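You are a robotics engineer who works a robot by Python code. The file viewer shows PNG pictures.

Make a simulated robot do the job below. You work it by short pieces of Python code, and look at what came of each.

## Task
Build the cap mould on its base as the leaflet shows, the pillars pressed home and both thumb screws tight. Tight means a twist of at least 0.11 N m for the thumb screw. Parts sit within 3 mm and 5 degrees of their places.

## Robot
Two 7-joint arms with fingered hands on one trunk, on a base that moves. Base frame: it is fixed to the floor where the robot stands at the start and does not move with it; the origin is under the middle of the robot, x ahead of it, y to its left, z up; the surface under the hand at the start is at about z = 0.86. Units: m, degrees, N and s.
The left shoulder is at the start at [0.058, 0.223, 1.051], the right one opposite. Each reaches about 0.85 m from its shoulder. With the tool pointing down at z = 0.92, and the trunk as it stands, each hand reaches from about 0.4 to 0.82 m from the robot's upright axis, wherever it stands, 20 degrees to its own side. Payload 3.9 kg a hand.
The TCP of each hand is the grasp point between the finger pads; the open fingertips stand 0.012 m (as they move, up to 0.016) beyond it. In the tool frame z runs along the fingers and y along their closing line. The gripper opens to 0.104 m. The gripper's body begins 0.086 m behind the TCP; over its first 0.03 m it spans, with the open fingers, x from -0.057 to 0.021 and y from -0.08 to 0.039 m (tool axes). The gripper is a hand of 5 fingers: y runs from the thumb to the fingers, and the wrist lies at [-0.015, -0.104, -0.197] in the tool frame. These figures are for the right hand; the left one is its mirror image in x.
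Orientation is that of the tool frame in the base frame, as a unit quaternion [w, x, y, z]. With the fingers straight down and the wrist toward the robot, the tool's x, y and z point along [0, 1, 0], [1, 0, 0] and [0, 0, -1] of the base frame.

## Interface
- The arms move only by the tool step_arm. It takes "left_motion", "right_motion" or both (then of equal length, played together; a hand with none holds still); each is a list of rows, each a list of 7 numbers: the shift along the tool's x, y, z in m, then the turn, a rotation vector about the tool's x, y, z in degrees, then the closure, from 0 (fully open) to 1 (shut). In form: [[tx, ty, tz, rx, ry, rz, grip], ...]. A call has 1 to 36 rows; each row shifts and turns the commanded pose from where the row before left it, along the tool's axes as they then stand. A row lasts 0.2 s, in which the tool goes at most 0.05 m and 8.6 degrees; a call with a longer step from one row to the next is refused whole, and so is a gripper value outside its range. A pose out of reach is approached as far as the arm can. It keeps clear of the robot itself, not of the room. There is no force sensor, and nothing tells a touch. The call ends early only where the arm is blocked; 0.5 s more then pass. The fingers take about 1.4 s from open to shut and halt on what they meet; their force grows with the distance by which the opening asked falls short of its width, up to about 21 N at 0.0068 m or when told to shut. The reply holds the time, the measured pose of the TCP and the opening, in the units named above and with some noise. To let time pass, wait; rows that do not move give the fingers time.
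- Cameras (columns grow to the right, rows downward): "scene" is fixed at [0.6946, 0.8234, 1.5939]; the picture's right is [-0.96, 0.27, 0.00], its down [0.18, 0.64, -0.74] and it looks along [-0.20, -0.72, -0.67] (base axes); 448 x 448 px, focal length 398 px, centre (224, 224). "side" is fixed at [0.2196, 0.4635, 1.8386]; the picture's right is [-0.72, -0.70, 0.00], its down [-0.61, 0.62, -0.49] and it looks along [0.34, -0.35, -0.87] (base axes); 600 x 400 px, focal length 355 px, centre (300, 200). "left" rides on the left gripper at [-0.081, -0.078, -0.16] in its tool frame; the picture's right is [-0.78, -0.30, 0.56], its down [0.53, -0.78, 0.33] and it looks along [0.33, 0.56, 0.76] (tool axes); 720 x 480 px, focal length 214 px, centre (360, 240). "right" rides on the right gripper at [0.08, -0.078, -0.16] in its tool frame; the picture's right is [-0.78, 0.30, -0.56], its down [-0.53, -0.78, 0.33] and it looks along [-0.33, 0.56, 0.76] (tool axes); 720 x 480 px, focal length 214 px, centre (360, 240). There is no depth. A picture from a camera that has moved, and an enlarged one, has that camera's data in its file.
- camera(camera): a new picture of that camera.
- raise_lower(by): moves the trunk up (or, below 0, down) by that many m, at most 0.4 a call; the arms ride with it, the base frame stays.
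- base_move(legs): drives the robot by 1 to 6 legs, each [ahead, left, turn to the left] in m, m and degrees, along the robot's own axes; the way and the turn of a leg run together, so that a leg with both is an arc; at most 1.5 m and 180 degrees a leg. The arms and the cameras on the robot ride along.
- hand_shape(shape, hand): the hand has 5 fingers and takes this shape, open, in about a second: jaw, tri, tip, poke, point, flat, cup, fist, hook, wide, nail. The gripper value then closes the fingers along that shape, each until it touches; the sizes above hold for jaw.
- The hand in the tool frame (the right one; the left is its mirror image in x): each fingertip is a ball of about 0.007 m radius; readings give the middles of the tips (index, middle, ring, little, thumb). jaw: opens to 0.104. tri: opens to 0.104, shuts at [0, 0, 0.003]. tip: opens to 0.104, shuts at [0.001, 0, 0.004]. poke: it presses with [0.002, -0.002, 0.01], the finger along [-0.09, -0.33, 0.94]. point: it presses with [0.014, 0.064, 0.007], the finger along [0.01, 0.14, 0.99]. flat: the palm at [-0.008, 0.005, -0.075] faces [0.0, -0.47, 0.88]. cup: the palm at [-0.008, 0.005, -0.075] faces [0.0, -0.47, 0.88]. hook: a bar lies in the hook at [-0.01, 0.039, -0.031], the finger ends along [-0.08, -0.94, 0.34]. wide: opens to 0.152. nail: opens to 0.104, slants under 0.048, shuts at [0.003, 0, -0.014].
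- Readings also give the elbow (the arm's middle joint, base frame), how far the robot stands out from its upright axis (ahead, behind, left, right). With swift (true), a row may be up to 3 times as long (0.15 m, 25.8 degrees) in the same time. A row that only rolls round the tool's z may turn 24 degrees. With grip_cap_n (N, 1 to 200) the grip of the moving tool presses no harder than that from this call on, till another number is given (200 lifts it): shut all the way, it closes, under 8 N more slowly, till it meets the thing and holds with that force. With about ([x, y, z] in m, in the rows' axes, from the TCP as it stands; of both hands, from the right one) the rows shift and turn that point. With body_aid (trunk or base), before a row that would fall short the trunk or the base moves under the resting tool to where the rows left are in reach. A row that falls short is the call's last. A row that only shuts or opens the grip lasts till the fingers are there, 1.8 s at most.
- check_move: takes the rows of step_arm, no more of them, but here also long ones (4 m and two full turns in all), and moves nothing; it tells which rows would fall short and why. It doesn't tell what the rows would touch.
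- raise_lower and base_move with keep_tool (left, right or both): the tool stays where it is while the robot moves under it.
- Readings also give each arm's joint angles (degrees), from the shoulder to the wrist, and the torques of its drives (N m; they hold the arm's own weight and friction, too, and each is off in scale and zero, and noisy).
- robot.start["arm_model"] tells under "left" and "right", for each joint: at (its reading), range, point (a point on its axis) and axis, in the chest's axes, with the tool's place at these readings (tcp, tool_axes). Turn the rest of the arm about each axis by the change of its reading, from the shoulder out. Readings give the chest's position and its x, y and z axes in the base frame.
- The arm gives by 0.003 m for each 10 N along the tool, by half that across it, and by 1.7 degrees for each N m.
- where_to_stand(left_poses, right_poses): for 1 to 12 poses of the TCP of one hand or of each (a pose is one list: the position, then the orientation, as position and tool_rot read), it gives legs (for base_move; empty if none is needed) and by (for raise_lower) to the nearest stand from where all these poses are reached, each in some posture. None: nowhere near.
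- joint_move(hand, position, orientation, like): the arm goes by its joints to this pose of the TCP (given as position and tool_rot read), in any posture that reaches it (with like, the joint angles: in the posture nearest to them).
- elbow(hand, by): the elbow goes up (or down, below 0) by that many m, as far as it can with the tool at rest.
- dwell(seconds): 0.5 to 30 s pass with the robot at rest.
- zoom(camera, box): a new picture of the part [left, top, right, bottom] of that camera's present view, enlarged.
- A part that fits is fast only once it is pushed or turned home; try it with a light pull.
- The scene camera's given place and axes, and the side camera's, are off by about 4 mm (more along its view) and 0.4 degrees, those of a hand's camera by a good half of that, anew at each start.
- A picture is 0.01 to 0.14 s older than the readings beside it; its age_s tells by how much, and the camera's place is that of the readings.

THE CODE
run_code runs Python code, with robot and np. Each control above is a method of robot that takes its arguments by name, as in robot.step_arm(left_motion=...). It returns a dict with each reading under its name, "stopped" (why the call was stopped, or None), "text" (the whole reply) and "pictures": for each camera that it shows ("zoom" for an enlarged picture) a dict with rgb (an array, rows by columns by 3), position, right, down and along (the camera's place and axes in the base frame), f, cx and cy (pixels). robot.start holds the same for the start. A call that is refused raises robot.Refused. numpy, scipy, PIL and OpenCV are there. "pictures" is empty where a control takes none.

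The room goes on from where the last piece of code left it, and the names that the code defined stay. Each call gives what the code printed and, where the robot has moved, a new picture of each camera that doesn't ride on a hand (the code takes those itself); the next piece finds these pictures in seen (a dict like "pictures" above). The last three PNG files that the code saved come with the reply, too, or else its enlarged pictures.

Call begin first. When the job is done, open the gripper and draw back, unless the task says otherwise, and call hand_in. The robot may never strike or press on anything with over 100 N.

Request:
begin()

```text
The code runs in /workdir/runs/start0.
clock: 0.0
left_position: [0.3903, 0.4449, 1.1749]
left_tool_rot: [0.0, 0.706, 0.708, -0.001]
left_finger_gap: 0.1037
left_shape: jaw
left_fingertips: [[-0.0057, 0.058, 0.0033], [0.0116, 0.0591, 0.0033], [0.0285, 0.06, 0.0002], [0.0427, 0.0568, -0.0191], [-0.0003, -0.0591, 0.0016]]
left_joint angles: [127.4, 73.2, -56.0, 94.1, 88.9, -115.3, 19.9]
left_joint torques: [7.8, -5.35, 4.06, -0.46, -0.22, 0.77, -0.03]
left_elbow: [0.1473, 0.5327, 1.1113]
right_position: [0.4364, 0.0208, 1.0894]
right_tool_rot: [0.0, 0.707, 0.707, -0.001]
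right_finger_gap: 0.1037
right_shape: jaw
right_fingertips: [[0.0063, 0.0586, 0.0026], [-0.0105, 0.0595, 0.004], [-0.0276, 0.0592, 0.0004], [-0.0427, 0.0568, -0.0195], [0.0001, -0.0592, 0.0017]]
right_joint angles: [117.3, 11.1, -63.4, 102.4, 74.7, -115.2, 83.4]
right_joint torques: [14.46, -1.68, 6.3, -1.78, -0.66, 0.44, -0.28]
right_elbow: [0.3671, -0.2685, 1.1588]
trunk travel left (down, up): [-0.175, 0.216]
robot x, y, heading: [-0.0035, 0.0006, -0.0]
stands out: [0.513, 0.424, 0.601, 0.33]
chest position: [0.0197, 0.002, 1.0561]
chest axes: [[0.9858, -0.0003, -0.1679], [0.0, 1.0, -0.002], [0.1679, 0.002, 0.9858]]
at 0 s; pictures: scene, side
```

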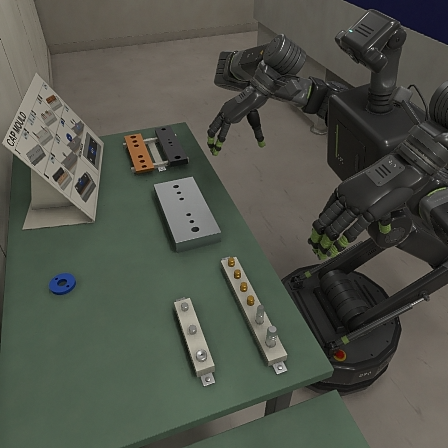

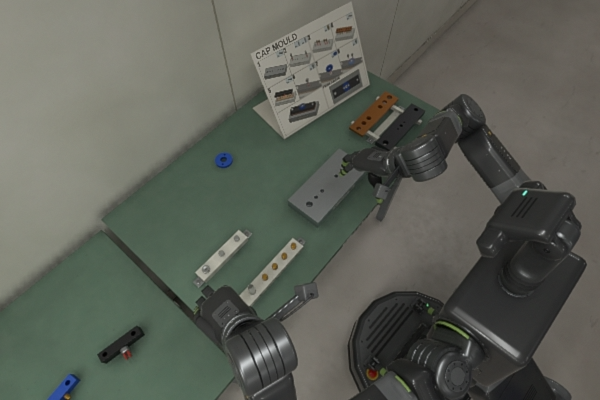

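```python
from PIL import Image
import json
def save(p,name,scale=1):
    im=Image.fromarray(p['rgb'])
    if scale!=1: im=im.resize((int(im.width*scale),int(im.height*scale)),Image.LANCZOS)
    im.save(name)
print(robot.start.keys())
print(json.dumps(robot.start['arm_model'],default=str))
r=robot.zoom(camera='side',box=[245,0,385,140]); save(r['pictures']['zoom'],'a.png')
print({k:(v if k!='rgb' else v.shape) for k,v in r['pictures']['zoom'].items()})
r=robot.zoom(camera='scene',box=[0,70,140,230]); save(r['pictures']['zoom'],'b.png')
r=robot.camera(camera='right'); save(r['pictures']['right'],'c.png')
```

```text
dict_keys(['stopped', 'text', 'clock', 'left_position', 'left_tool_rot', 'left_finger_gap', 'left_shape', 'left_fingertips', 'left_joint angles', 'left_joint torques', 'left_elbow', 'right_position', 'right_tool_rot', 'right_finger_gap', 'right_shape', 'right_fingertips', 'right_joint angles', 'right_joint torques', 'right_elbow', 'trunk travel left (down, up)', 'robot x, y, heading', 'stands out', 'chest position', 'chest axes', 'pictures', 'arm_model'])
{"left": {"at": [127.42, 73.17, -56.04, 94.08, 88.95, -115.29, 19.86], "range": [[-66.0, 170.0], [-23.0, 147.0], [-147.0, 147.0], [2.0, 144.0], [-164.0, 164.0], [-115.0, 115.0], [-172.0, 172.0]], "point": [[0.0384, 0.1514, 0.0008], [0.0384, 0.2209, 0.0009], [0.0609, 0.3149, 0.0184], [0.1193, 0.5295, 0.0778], [0.1507, 0.5184, 0.1708], [0.2069, 0.4548, 0.3581], [0.2469, 0.4549, 0.3204]], "axis": [[0.0003, -1.0, -0.002], [-0.6087, -0.0018, 0.7934], [-0.2294, -0.9569, -0.1781], [0.9291, -0.1607, -0.333], [-0.273, 0.3093, -0.9109], [-0.2323, -0.9401, -0.2496], [-0.7275, -0.0024, 0.6861]], "slides": [false, false, false, false, false, false, false], "tcp": [0.343, 0.4403, 0.1812], "tool_axes": [[-0.0009, 1.0, 0.0026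], [0.9858, 0.0005, 0.1681], [0.1681, 0.0027, -0.9858]]}, "right": {"at": [117.28, 11.06, -63.43, 102.38, 74.69, -115.2, 83.43], "range": [[-66.0, 170.0], [-23.0, 147.0], [-147.0, 147.0], [2.0, 144.0], [-164.0, 164.0], [-115.0, 115.0], [-172.0, 172.0]], "point": [[0.0385, -0.1557, 0.0001], [0.0386, -0.2252, 0.0], [0.1242, -0.2441, 0.0443], [0.3231, -0.2707, 0.1572], [0.3167, -0.1838, 0.2038], [0.2675, 0.0008, 0.28], [0.3075, 0.0009, 0.2422]], "axis": [[0.0003, -1.0, -0.002], [0.4595, 0.0019, -0.8882], [0.8717, -0.1924, 0.4506], [-0.487, -0.4407, 0.754], [-0.2392, 0.8976, 0.3701], [0.6816, -0.1162, 0.7224], [0.7276, 0.0025, -0.686]], "slides": [false, false, false, false, false, false, false], "tcp": [0.4036, 0.0164, 0.1031], "tool_axes": [[-0.0005, 1.0, 0.0031], [0.9858, 0.0, 0.1682], [0.1682, 0.0031, -0.9857]]}}
{'position': array([0.2196, 0.4635, 1.8386]), 'right': array([-0.7152, -0.6989,  0.    ]), 'down': array([-0.608 ,  0.6222, -0.4932]), 'along': array([ 0.3447, -0.3527, -0.8699]), 'f': 1014.8, 'cx': 257.1, 'cy': 571.4, 'age_s': 0.099, 'rgb': (400, 600, 3)}
at 0 s; pictures: a.png, b.png, c.png
```

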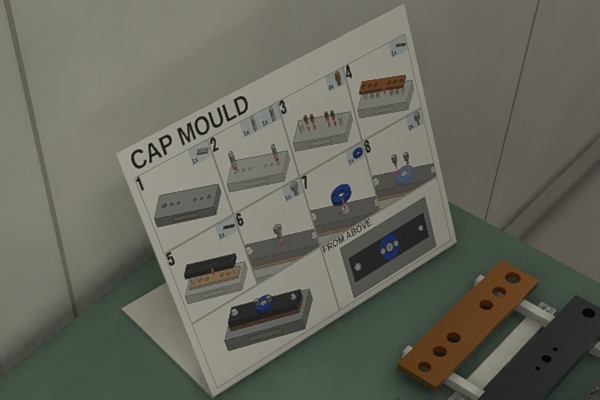

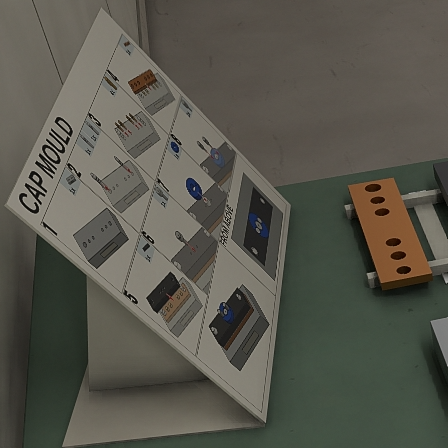

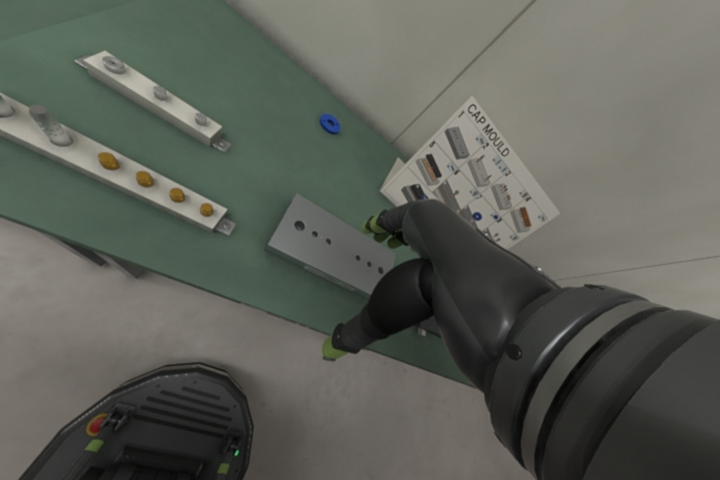

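```python
def zoom(cam,box,name=None,scale=1):
    r=robot.zoom(camera=cam,box=box); p=r['pictures']['zoom']
    if name: save(p,name,scale)
    return p
zoom('side',[255,30,315,80],'a.png',2)
zoom('side',[305,5,365,55],'b.png',2)
zoom('side',[265,70,335,135],'c.png',2)
```

```text
at 0 s; pictures: a.png, b.png, c.png
```

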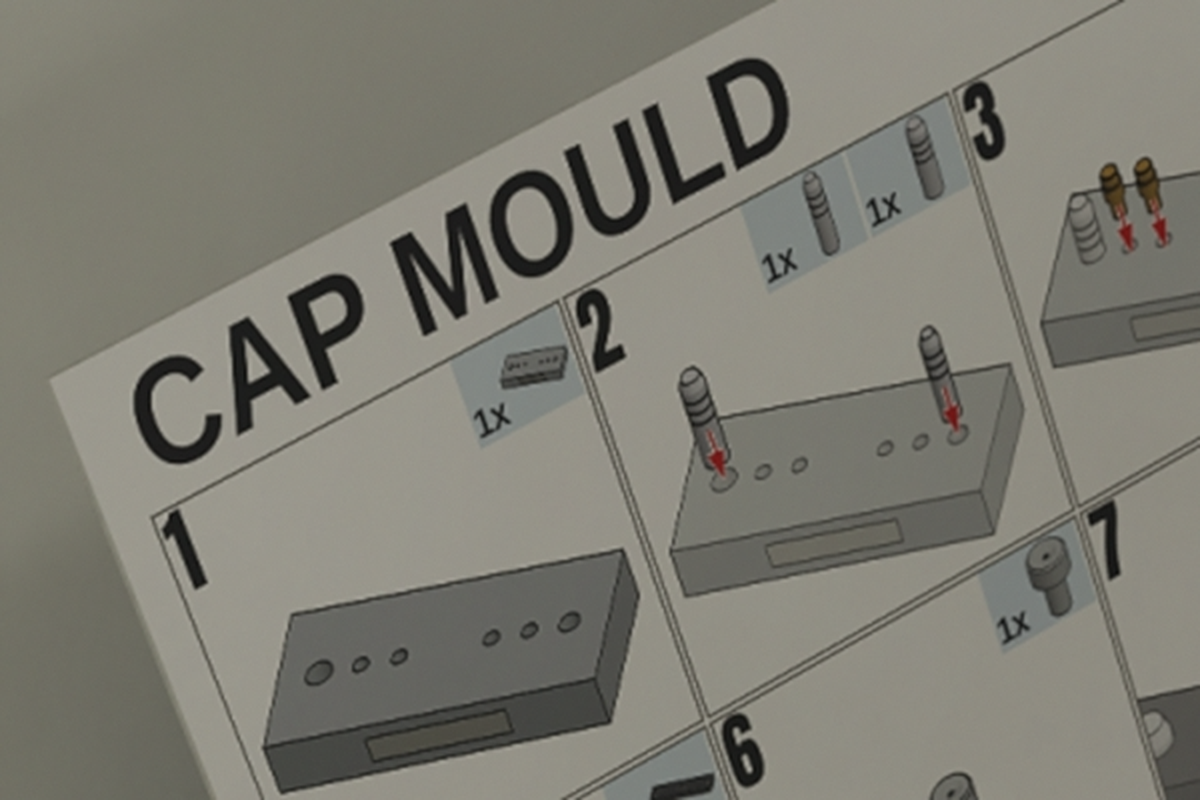

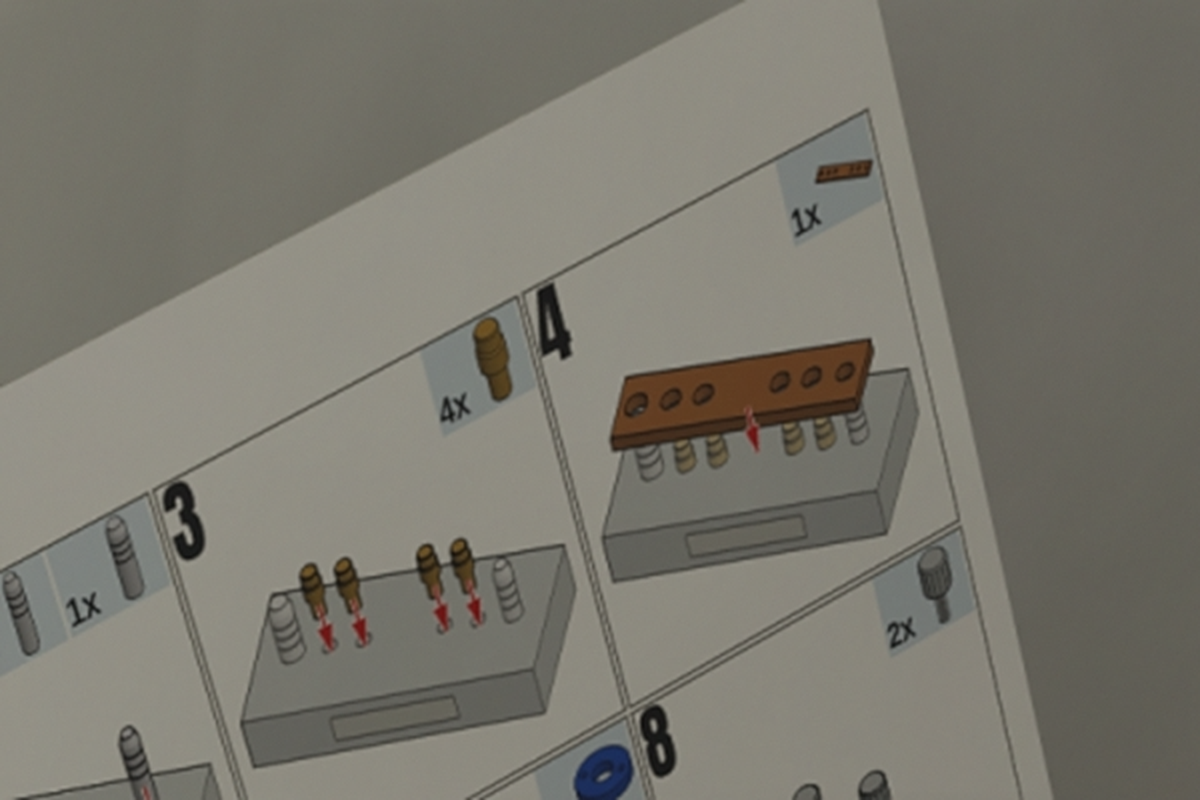

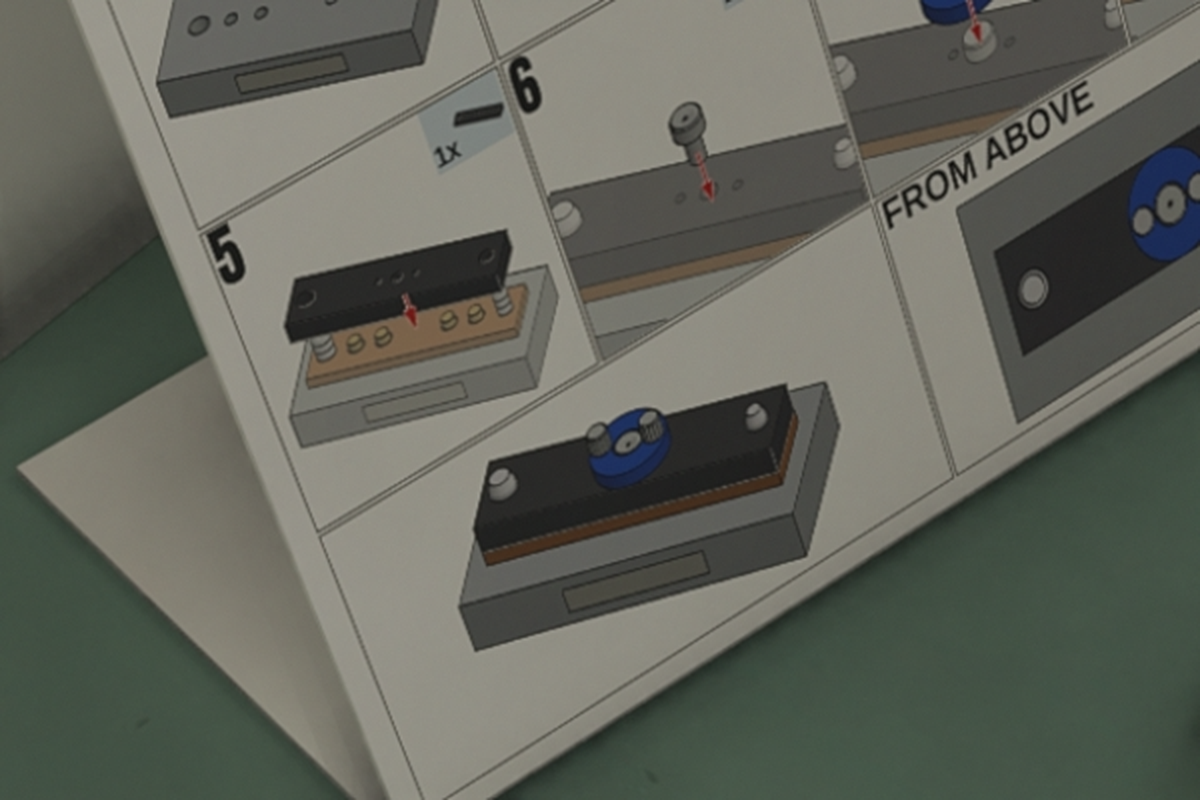

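```python
zoom('side',[305,40,375,110],'a.png',2)
zoom('scene',[160,245,300,395],'b.png',2)
zoom('scene',[110,115,240,255],'c.png',2)
```

```text
at 0 s; pictures: a.png, b.png, c.png
```

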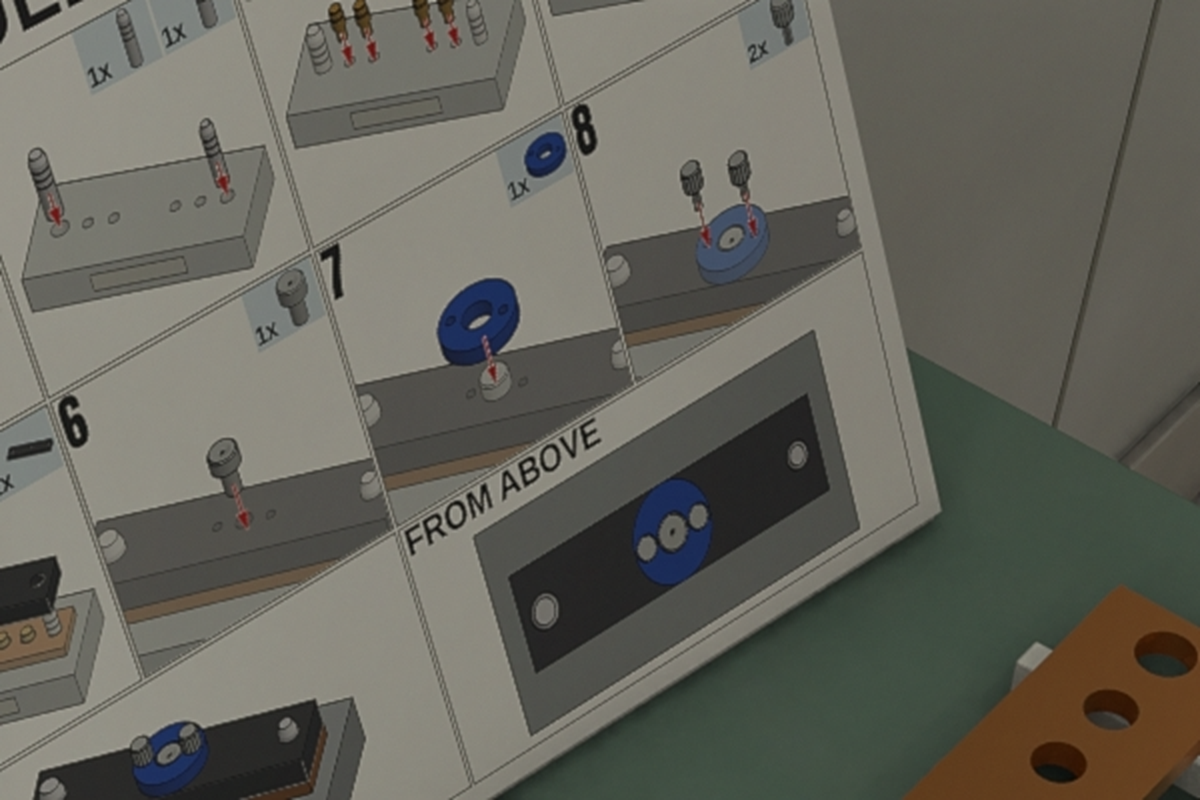

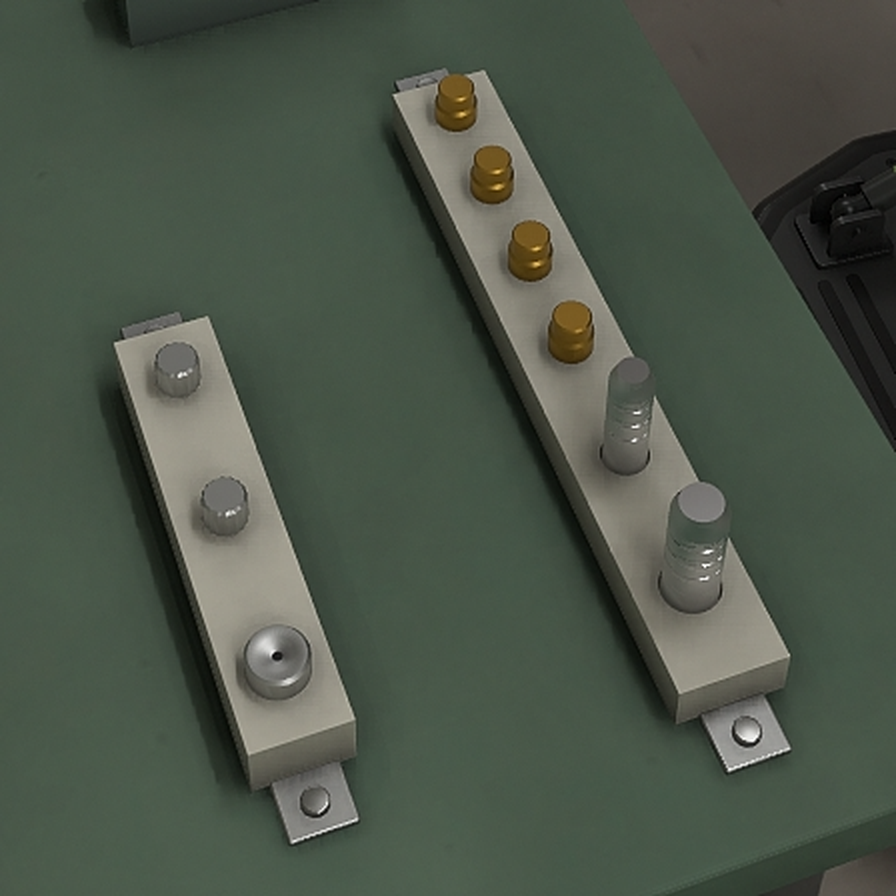

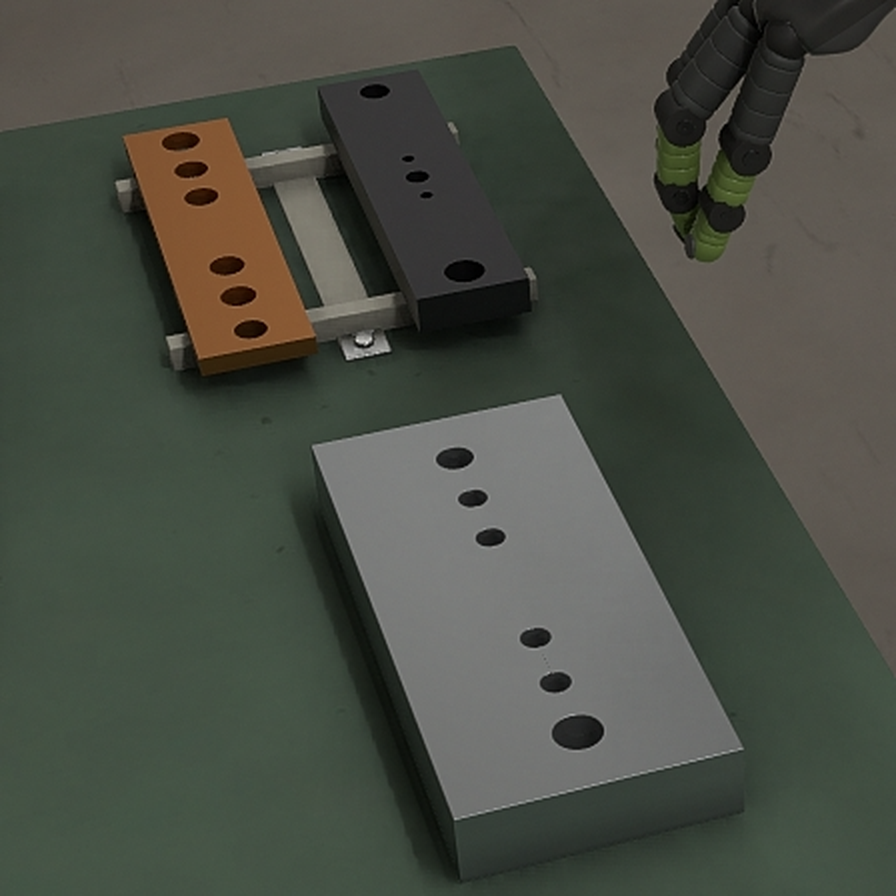

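```python
zoom('side',[180,215,320,315],'a.png',2)
zoom('side',[280,85,430,230],'b.png',2)
r=robot.camera(camera='left'); save(r['pictures']['left'],'c.png',1.5)
print(r['text'])
```

```text
taken
at 0 s; pictures: a.png, b.png, c.png
```

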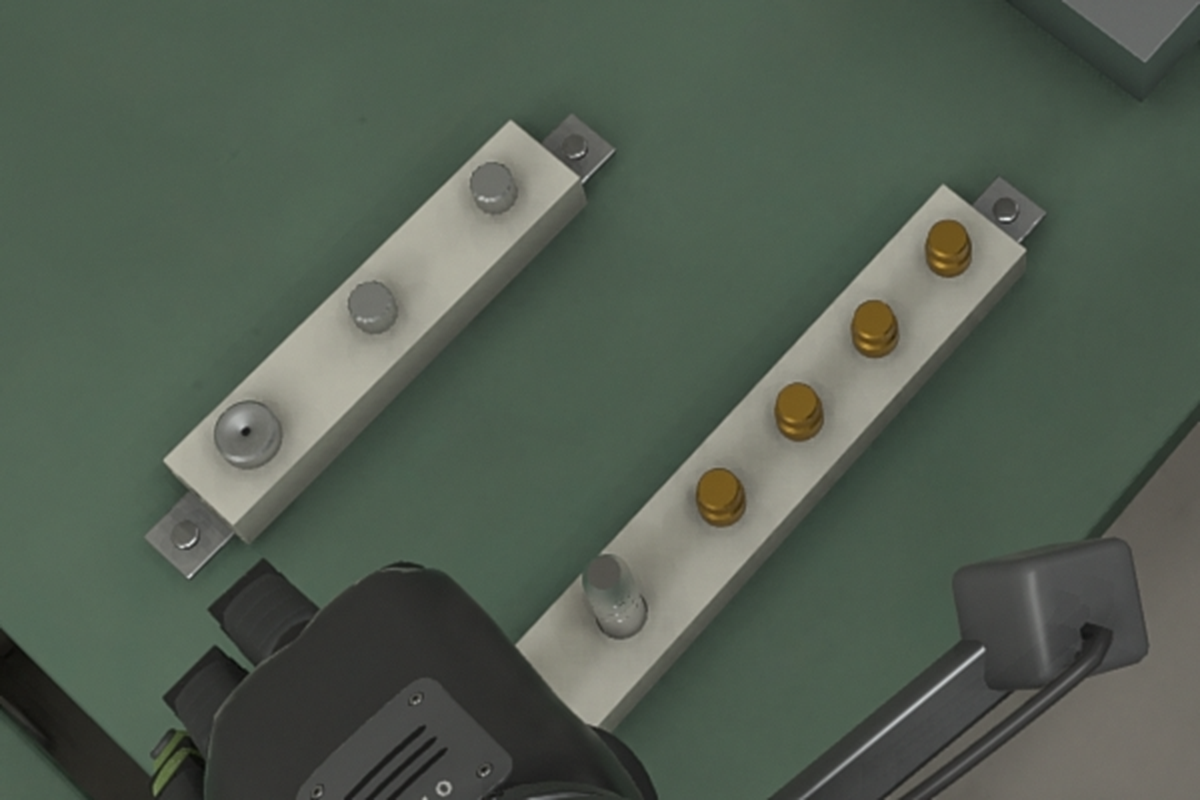

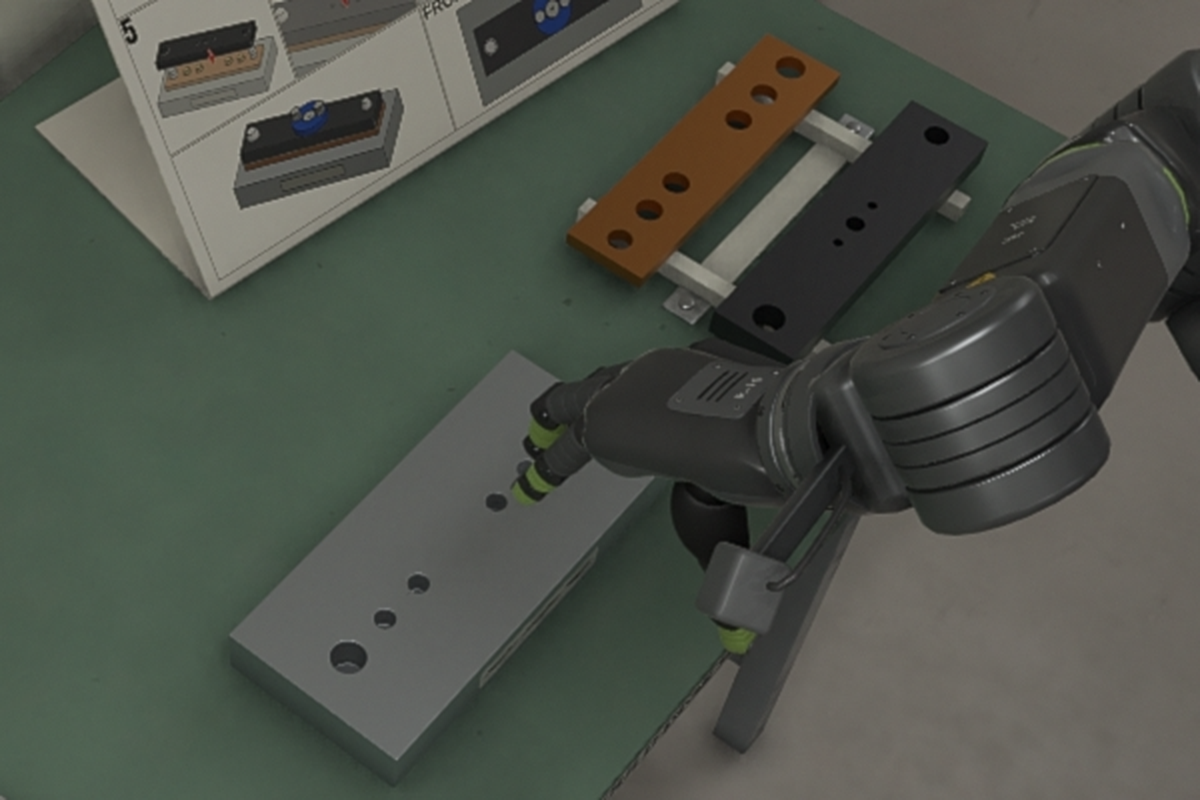

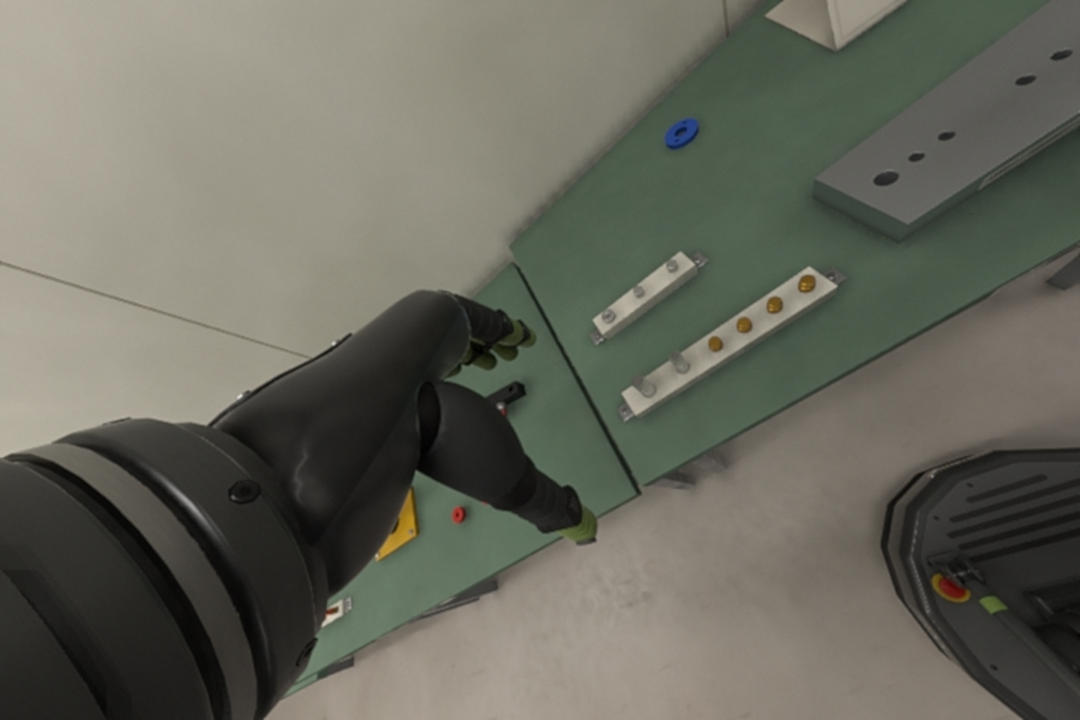

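```python
from scipy.spatial.transform import Rotation as Rot
from scipy.optimize import least_squares
import cv2, time
np.set_printoptions(precision=4,suppress=True,linewidth=160)
def ray(p,u,v):
    d=p['along']+p['right']*(u-p['cx'])/p['f']+p['down']*(v-p['cy'])/p['f']
    return np.array(p['position']),d/np.linalg.norm(d)
def proj(p,X):
    d=np.array(X)-p['position']
    z=d@p['along']
    return np.stack([p['cx']+p['f']*(d@p['right'])/z,p['cy']+p['f']*(d@p['down'])/z],-1)
def tri(rays):
    A=np.zeros((3,3));b=np.zeros(3)
    for o,d in rays:
        M=np.eye(3)-np.outer(d,d);A+=M;b+=M@o
    X=np.linalg.solve(A,b)
    return X,[np.linalg.norm((np.eye(3)-np.outer(d,d))@(X-o)) for o,d in rays]
def onz(p,u,v,z):
    o,d=ray(p,u,v);return o+d*(z-o[2])/d[2]
sA=zoom('scene',[160,245,300,395]); sB=zoom('scene',[110,115,240,255])
dA=zoom('side',[180,215,320,315]); dB=zoom('side',[280,85,430,230])
pts={'core1':(sA,(456,88),dA,(947,236)),'core2':(sA,(492,160),dA,(874,317)),'core3':(sA,(531,236),dA,(797,401)),'core4':(sA,(572,317),dA,(718,486)),
'pilS':(sA,(633,371),dA,(602,572)),'scr1':(sA,(177,358),dA,(491,180)),'scr2':(sA,(224,493),dA,(370,299)),'bush':(sA,(277,656),dA,(245,430)),
'rackA_c1':(sA,(393,95),dA,(944,184)),'rackA_c2':(sA,(485,71),dA,(1026,250)),'rackB1':(sA,(115,342),dA,(511,121)),'rackB2':(sA,(208,317),dA,(582,181)),'rackB3':(sA,(248,755),dA,(164,461)),'rackB4':(sA,(355,720),dA,(237,526)),
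'hL':(sB,(578,732),dB,(348,657)),'h1':(sB,(555,682),dB,(385,619)),'h2':(sB,(535,637),dB,(418,583)),'h3':(sB,(490,537),dB,(496,502)),
'bc1':(sB,(455,820),dB,(230,636)),'bc2':(sB,(744,748),dB,(396,762)),'bc3':(sB,(312,446),dB,(514,351)),'bc2b':(sB,(744,810),dB,(394,785)),
'o1':(sB,(250,329),dB,(620,239)),'o2':(sB,(238,296),dB,(649,210)),'o3':(sB,(227,265),dB,(676,183)),'o4':(sB,(201,196),dB,(738,119)),'o5':(sB,(191,169),dB,(763,94)),'o6':(sB,(180,141),dB,(790,67)),
'oc1':(sB,(200,360),dB,(567,236)),'oc2':(sB,(316,338),dB,(640,279)),'oc3':(sB,(124,135),dB,(768,33)),'oc4':(sB,(229,119),dB,(840,71)),
'k1':(sB,(464,271),dB,(768,318)),'k2':(sB,(426,195),dB,(838,242)),'k3':(sB,(417,177),dB,(855,223)),'k4':(sB,(408,158),dB,(872,205)),'k5':(sB,(374,91),dB,(936,135)),
'kc3':(sB,(318,87),dB,(913,101)),'kc4':(sB,(419,70),dB,(988,143))}
P0={}
for k,(a,ua,b,ub) in pts.items():
    X,e=tri([ray(a,ua[0]/2,ua[1]/2),ray(b,ub[0]/2,ub[1]/2)]);P0[k]=X
    print(k,X,round(e[0]*2000,1))
```

```text
core1 [0.5037 0.1998 0.8959] 2.9
core2 [0.5007 0.2391 0.8949] 3.1
core3 [0.4977 0.2793 0.895 ] 3.2
core4 [0.495  0.3191 0.8949] 3.8
pilS [0.4915 0.3698 0.9273] 3.6
scr1 [0.637  0.2987 0.8946] 2.4
scr2 [0.6327 0.3583 0.8946] 2.7
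bush [0.6288 0.4188 0.8883] 3.3
rackA_c1 [0.5245 0.1808 0.8779] 2.4
rackA_c2 [0.4847 0.1788 0.8788] 2.6
rackB1 [0.6562 0.2753 0.8806] 1.7
rackB2 [0.6204 0.2724 0.879 ] 1.0
rackB3 [0.6445 0.4448 0.8787] 2.7
rackB4 [0.6085 0.4415 0.8773] 3.0
hL [0.5627 0.0719 0.8951] 1.4
h1 [0.565  0.0397 0.8949] 0.6
h2 [0.5673 0.0102 0.8957] 0.9
h3 [ 0.5723 -0.0615  0.8957] 0.2
bc1 [0.6195 0.107  0.8933] 0.8
bc2 [0.5004 0.1003 0.8957] 0.5
bc3 [ 0.6379 -0.1523  0.8937] 0.7
bc2b [0.5012 0.0987 0.8606] 2.9
o1 [ 0.6529 -0.2726  0.8836] 0.6
o2 [ 0.6551 -0.304   0.8837] 0.6
o3 [ 0.657  -0.3335  0.8843] 0.9
o4 [ 0.6624 -0.4048  0.885 ] 0.6
o5 [ 0.6645 -0.4341  0.8852] 0.8
o6 [ 0.667  -0.467   0.8846] 0.9
oc1 [ 0.6795 -0.2521  0.8829] 1.9
oc2 [ 0.6227 -0.2556  0.8841] 0.1
oc3 [ 0.6963 -0.4809  0.8854] 0.3
oc4 [ 0.639  -0.4849  0.8855] 2.1
k1 [ 0.5431 -0.2784  0.8952] 0.4
k2 [ 0.5487 -0.357   0.895 ] 0.2
k3 [ 0.5502 -0.3768  0.8949] 0.2
k4 [ 0.5514 -0.3961  0.8956] 0.5
k5 [ 0.5573 -0.4735  0.8957] 0.7
kc3 [ 0.5864 -0.4898  0.8938] 1.0
kc4 [ 0.529  -0.4909  0.8959] 0.3
at 0 s; pictures: 015_zoom.png, 016_zoom.png, 017_zoom.png
```

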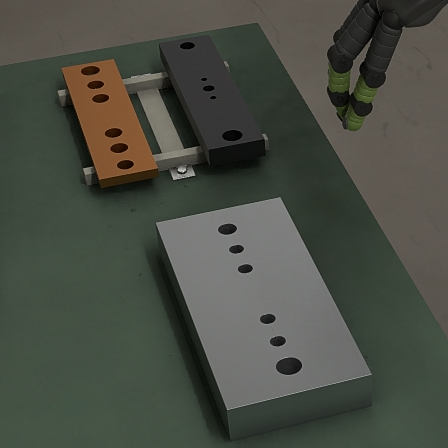

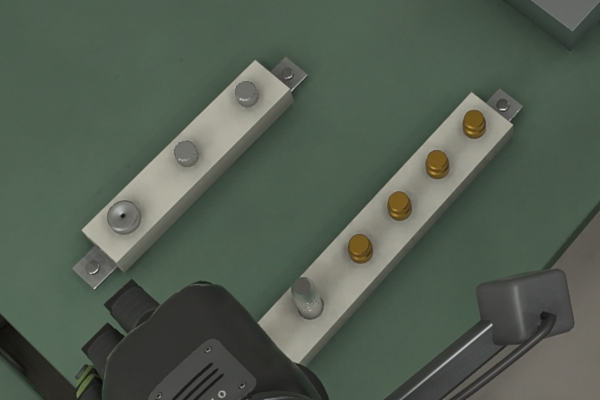

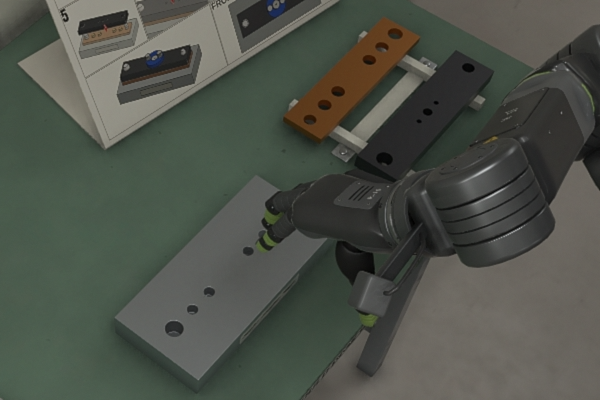

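```python
rs=[robot.dwell(seconds=0.5) for i in range(6)]
print(rs[-1]['text'])
for h in ['left','right']:
    a=np.array([r[h+'_position'] for r in rs]);print(h,a.mean(0),a.std(0))
    a=np.array([r[h+'_tool_rot'] for r in rs]);print(h,a.mean(0),a.std(0))
    a=np.array([r[h+'_joint torques'] for r in rs]);print(h,a.mean(0),a.std(0))
    a=np.array([r[h+'_joint angles'] for r in rs]);print(h,a.mean(0),a.std(0))
    a=np.array([r[h+'_finger_gap'] for r in rs]);print(h,a.mean(0),a.std(0))
r=robot.hand_shape(shape='tri',hand='left');print(r['left_fingertips'],r['left_finger_gap'])
for g in [0.5,0.7,0.8,0.85,1.0]:
    r=robot.step_arm(left_motion=[[0,0,0,0,0,0,g]]);print(g,r['left_fingertips'],r['left_finger_gap'],r['clock'])
    if g==0.8:
        save(robot.camera(camera='left')['pictures']['left'],'a.png'); zoom('scene',[280,170,400,290],'b.png',2)
```

```text
clock: 3.1
left_position: [0.39, 0.4448, 1.1751]
left_tool_rot: [0.0, 0.706, 0.708, -0.001]
left_finger_gap: 0.1037
left_shape: jaw
left_fingertips: [[-0.0057, 0.058, 0.0033], [0.0116, 0.0591, 0.0033], [0.0285, 0.06, 0.0002], [0.0427, 0.0568, -0.0191], [-0.0003, -0.0591, 0.0016]]
left_joint angles: [127.4, 73.2, -56.0, 94.0, 89.0, -115.4, 19.9]
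left_joint torques: [7.87, -5.49, 4.02, -0.5, -0.21, 0.77, -0.03]
left_elbow: [0.151, 0.5328, 1.1117]
right_position: [0.4363, 0.0213, 1.0893]
right_tool_rot: [0.0, 0.707, 0.707, -0.001]
right_finger_gap: 0.1037
right_shape: jaw
right_fingertips: [[0.0063, 0.0586, 0.0026], [-0.0105, 0.0595, 0.004], [-0.0276, 0.0592, 0.0004], [-0.0427, 0.0568, -0.0195], [0.0001, -0.0592, 0.0017]]
right_joint angles: [117.3, 11.0, -63.5, 102.3, 74.7, -115.2, 83.4]
right_joint torques: [14.62, -1.71, 6.23, -1.77, -0.68, 0.44, -0.29]
right_elbow: [0.3671, -0.2685, 1.1588]
trunk travel left (down, up): [-0.175, 0.216]
robot x, y, heading: [-0.0035, 0.0006, -0.0]
stands out: [0.512, 0.424, 0.601, 0.33]
chest position: [0.0197, 0.002, 1.0561]
chest axes: [[0.9858, -0.0003, -0.1679], [0.0, 1.0, -0.002], [0.1679, 0.002, 0.9858]]
left [0.39   0.4448 1.175 ] [0.     0.0001 0.0002]
left [ 0.      0.706   0.708  -0.0012] [0.     0.     0.     0.0004]
left [ 7.9617 -5.6317  4.055  -0.5567 -0.2283  0.77   -0.0433] [0.2276 0.2227 0.0824 0.0979 0.0367 0.0327 0.0137]
left [ 127.4      73.15    -56.       94.0167   89.     -115.3833   19.9167] [0.     0.05   0.     0.0373 0.     0.0373 0.0373]
left 0.1037 0.0
right [0.4363 0.0213 1.0893] [0. 0. 0.]
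right [ 0.     0.707  0.707 -0.001] [0. 0. 0. 0.]
right [14.5733 -1.72    6.3367 -1.8033 -0.6817  0.4383 -0.285 ] [0.0502 0.1849 0.0912 0.0727 0.009  0.0107 0.0096]
right [ 117.3      10.9833  -63.5     102.3      74.7    -115.2      83.4   ] [0.     0.0373 0.     0.     0.     0.     0.    ]
right 0.1037 0.0
[[-0.0086, 0.0575, 0.003], [0.0091, 0.0592, 0.0046], [0.0244, -0.0073, -0.0518], [0.0364, -0.0086, -0.0567], [-0.0003, -0.0591, 0.0016]] 0.1019
0.5 [[-0.0083, 0.0327, 0.0041], [0.0091, 0.0332, 0.0037], [0.0252, -0.0066, -0.0544], [0.0356, -0.0076, -0.0611], [0.0, -0.0326, 0.0031]] 0.0513 6.1
0.7 [[-0.0089, 0.0236, 0.0036], [0.0093, 0.0225, 0.004], [0.0244, -0.0066, -0.0567], [0.0363, -0.008, -0.0621], [-0.0004, -0.0242, 0.0033]] 0.0307 7.5
0.8 [[-0.0079, 0.013, 0.0029], [0.0094, 0.0148, 0.0025], [0.0248, -0.0073, -0.0569], [0.0362, -0.0078, -0.0628], [-0.0009, -0.012, 0.0007]] 0.0204 8.4
0.85 [[-0.008, 0.0119, 0.0032], [0.0083, 0.0128, 0.0042], [0.0249, -0.007, -0.0564], [0.0362, -0.0078, -0.0628], [-0.0005, -0.0129, 0.0028]] 0.0154 9.4
1.0 [[-0.0081, 0.0025, 0.0035], [0.0086, 0.0031, 0.0033], [0.0249, -0.007, -0.0564], [0.0362, -0.0078, -0.0628], [-0.0006, -0.0054, 0.0017]] 0.0001 10.5
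at 11 s; pictures: scene, side, a.png, b.png
```

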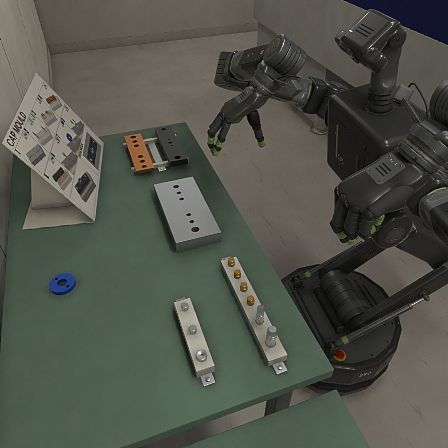

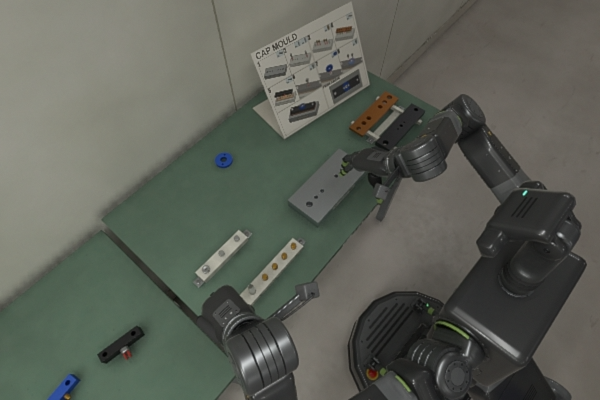

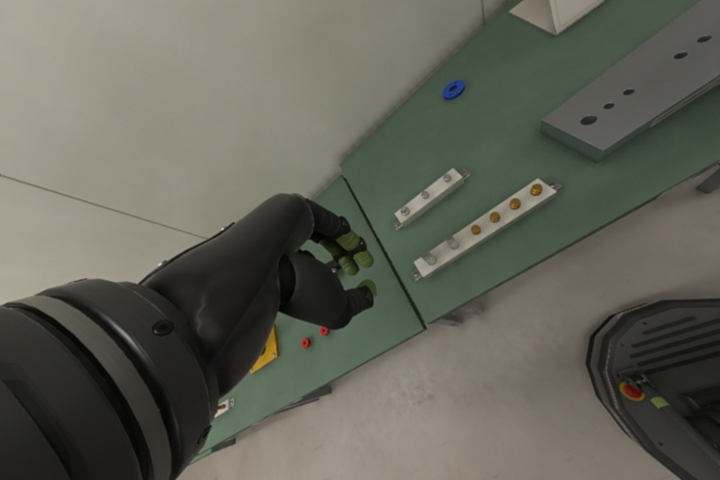

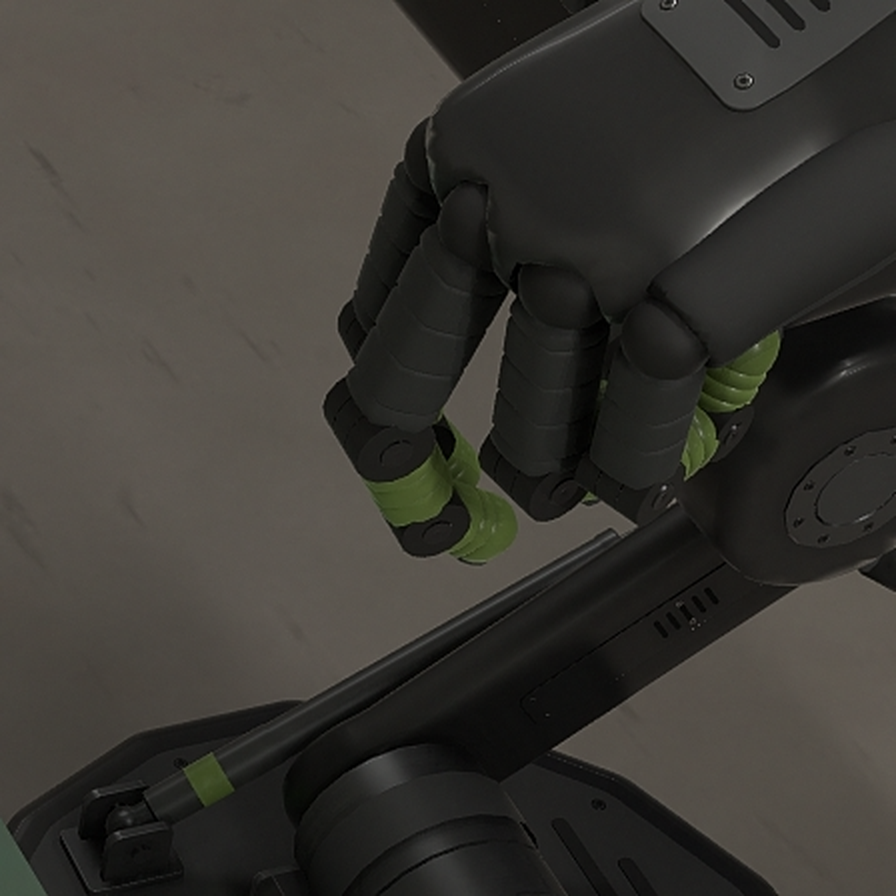

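```python
R0=np.array([[0,1,0],[1,0,0],[0,0,-1.]]).T
def Ry(yaw): return Rot.from_euler('z',yaw,degrees=True).as_matrix()@R0
def q2R(q): return Rot.from_quat([q[1],q[2],q[3],q[0]]).as_matrix()
def R2q(R):
    q=Rot.from_matrix(R).as_quat();return [float(q[3]),float(q[0]),float(q[1]),float(q[2])]
S={'last':r,'grip':{'left':1.0,'right':0.0}}
def upd(r):
    S['last']=r
    if r.get('stopped'): print('STOPPED:',r['stopped'])
    return r
def pose(h,r=None):
    r=r or S['last'];return np.array(r[h+'_position']),q2R(r[h+'_tool_rot'])
def yawof(R): return np.degrees(np.arctan2(R[1,1],R[0,1]))
def st(h,r=None):
    r=r or S['last'];p,R=pose(h,r)
    print(h,'p',p,'yaw %.1f'%yawof(R),'z',R[:,2].round(3),'gap',r[h+'_finger_gap'],'q',r[h+'_joint angles'],'t',r['clock'])
def rows_to(p,R,p1,R1,g,v=0.03,w=6.0,n=None):
    rv=Rot.from_matrix(R.T@R1).as_rotvec()
    if n is None: n=max(1,int(np.ceil(max(np.linalg.norm(p1-p)/v,np.degrees(np.linalg.norm(rv))/w))))
    rows=[];Rc=R.copy();dR=Rot.from_rotvec(rv/n).as_matrix()
    for i in range(n):
        rows.append([float(x) for x in list(Rc.T@(p1-p)/n)+list(np.degrees(rv/n))+[g]]);Rc=Rc@dR
    return rows
def play(h,rows,**kw):
    for i in range(0,len(rows),36):
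        r=upd(robot.step_arm(**{h+'_motion':rows[i:i+36]},**kw))
        if r.get('stopped'): break
    S['grip'][h]=rows[-1][6]
    return r
def go(h,p1=None,R1=None,g=None,v=0.03,w=6.0,**kw):
    p,R=pose(h)
    if p1 is None:p1=p
    if R1 is None:R1=R
    if np.isscalar(R1):R1=Ry(R1)
    if g is None:g=S['grip'][h]
    return play(h,rows_to(p,R,np.array(p1,float),R1,g,v,w),**kw)
def chk(h,way):
    p,R=pose(h);rows=[]
    for p1,R1 in way:
        if np.isscalar(R1):R1=Ry(R1)
        rows+=rows_to(p,R,np.array(p1,float),R1,S['grip'][h],0.15,30);p,R=np.array(p1,float),R1
    r=robot.check_move(**{h+'_motion':rows});print(r['text']);return r
def cam(c,name=None,scale=1):
    p=robot.camera(camera=c)['pictures'][c]
    if name: save(p,name,scale)
    return p
chk('right',[([0.5,-0.35,1.08],0)])
chk('left',[([0.5,0.2,1.05],0),([0.56,0.07,0.98],0),([0.577,-0.125,0.93],0)])
chk('left',[([0.49,0.42,1.05],0),([0.49,0.42,0.92],0)])
```

```text
every row is in reach
right fingertips at the last pose, as now bent (base frame): [[0.557, -0.346, 1.078], [0.558, -0.363, 1.077], [0.558, -0.38, 1.081], [0.556, -0.395, 1.1], [0.44, -0.352, 1.079]]
left hand would fall short: row 5, 6 (row 5: the arm would meet the other arm; short by 0.1 m and 0.0 degrees; another posture of the arm reaches the last pose; with body_aid the robot looks for a place from which the rows are in reach)
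left fingertips at the last pose, as now bent (base frame): [[0.578, -0.133, 0.925], [0.578, -0.116, 0.925], [0.568, -0.1, 0.985], [0.567, -0.089, 0.992], [0.57, -0.125, 0.927]]
every row is in reach
left fingertips at the last pose, as now bent (base frame): [[0.493, 0.412, 0.916], [0.493, 0.429, 0.916], [0.483, 0.445, 0.976], [0.482, 0.456, 0.983], [0.485, 0.42, 0.917]]
at 11 s; pictures: scene, side
```

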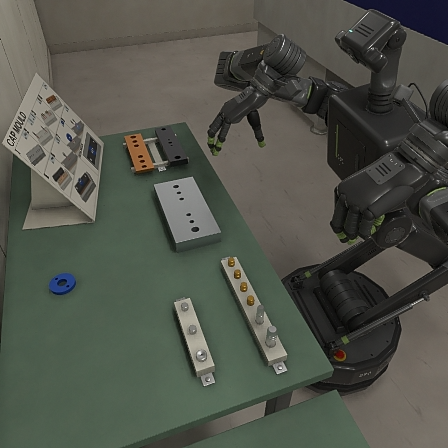

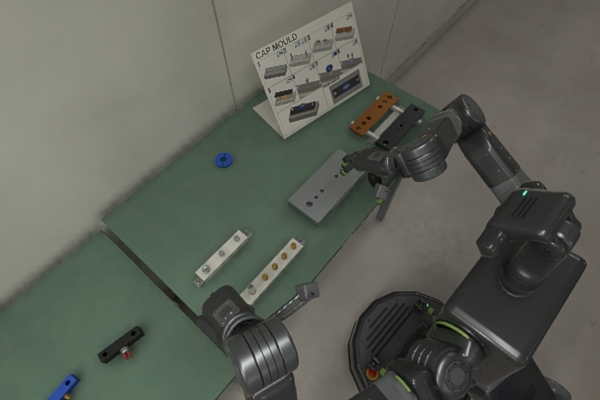

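```python
go('right',[0.45,-0.42,1.08],0);st('right');st('left')
print(S['last']['chest position'])
REF={}
REF['scene_base']=zoom('scene',[148,170,228,250],'a.png',2)
REF['side_base']=zoom('side',[280,145,400,225],'b.png',2)
print(REF['scene_base']['f'],REF['side_base']['f'])
cam('right','c.png',1.5)
```

```text
right p [ 0.45   -0.4211  1.0807] yaw -0.0 z [-0.001 -0.001 -1.   ] gap 0.1037 q [120.4, 78.6, -70.2, 103.3, 87.9, -94.7, 24.0] t 14.7
left p [0.3885 0.4427 1.1763] yaw 0.2 z [-0.001 -0.001 -1.   ] gap 0.0001 q [128.0, 73.5, -57.2, 94.1, 89.4, -114.8, 19.9] t 14.7
[0.0174, -0.0003, 1.0568]
2229.8 1775.8
at 15 s; pictures: scene, side, a.png, b.png, c.png
```

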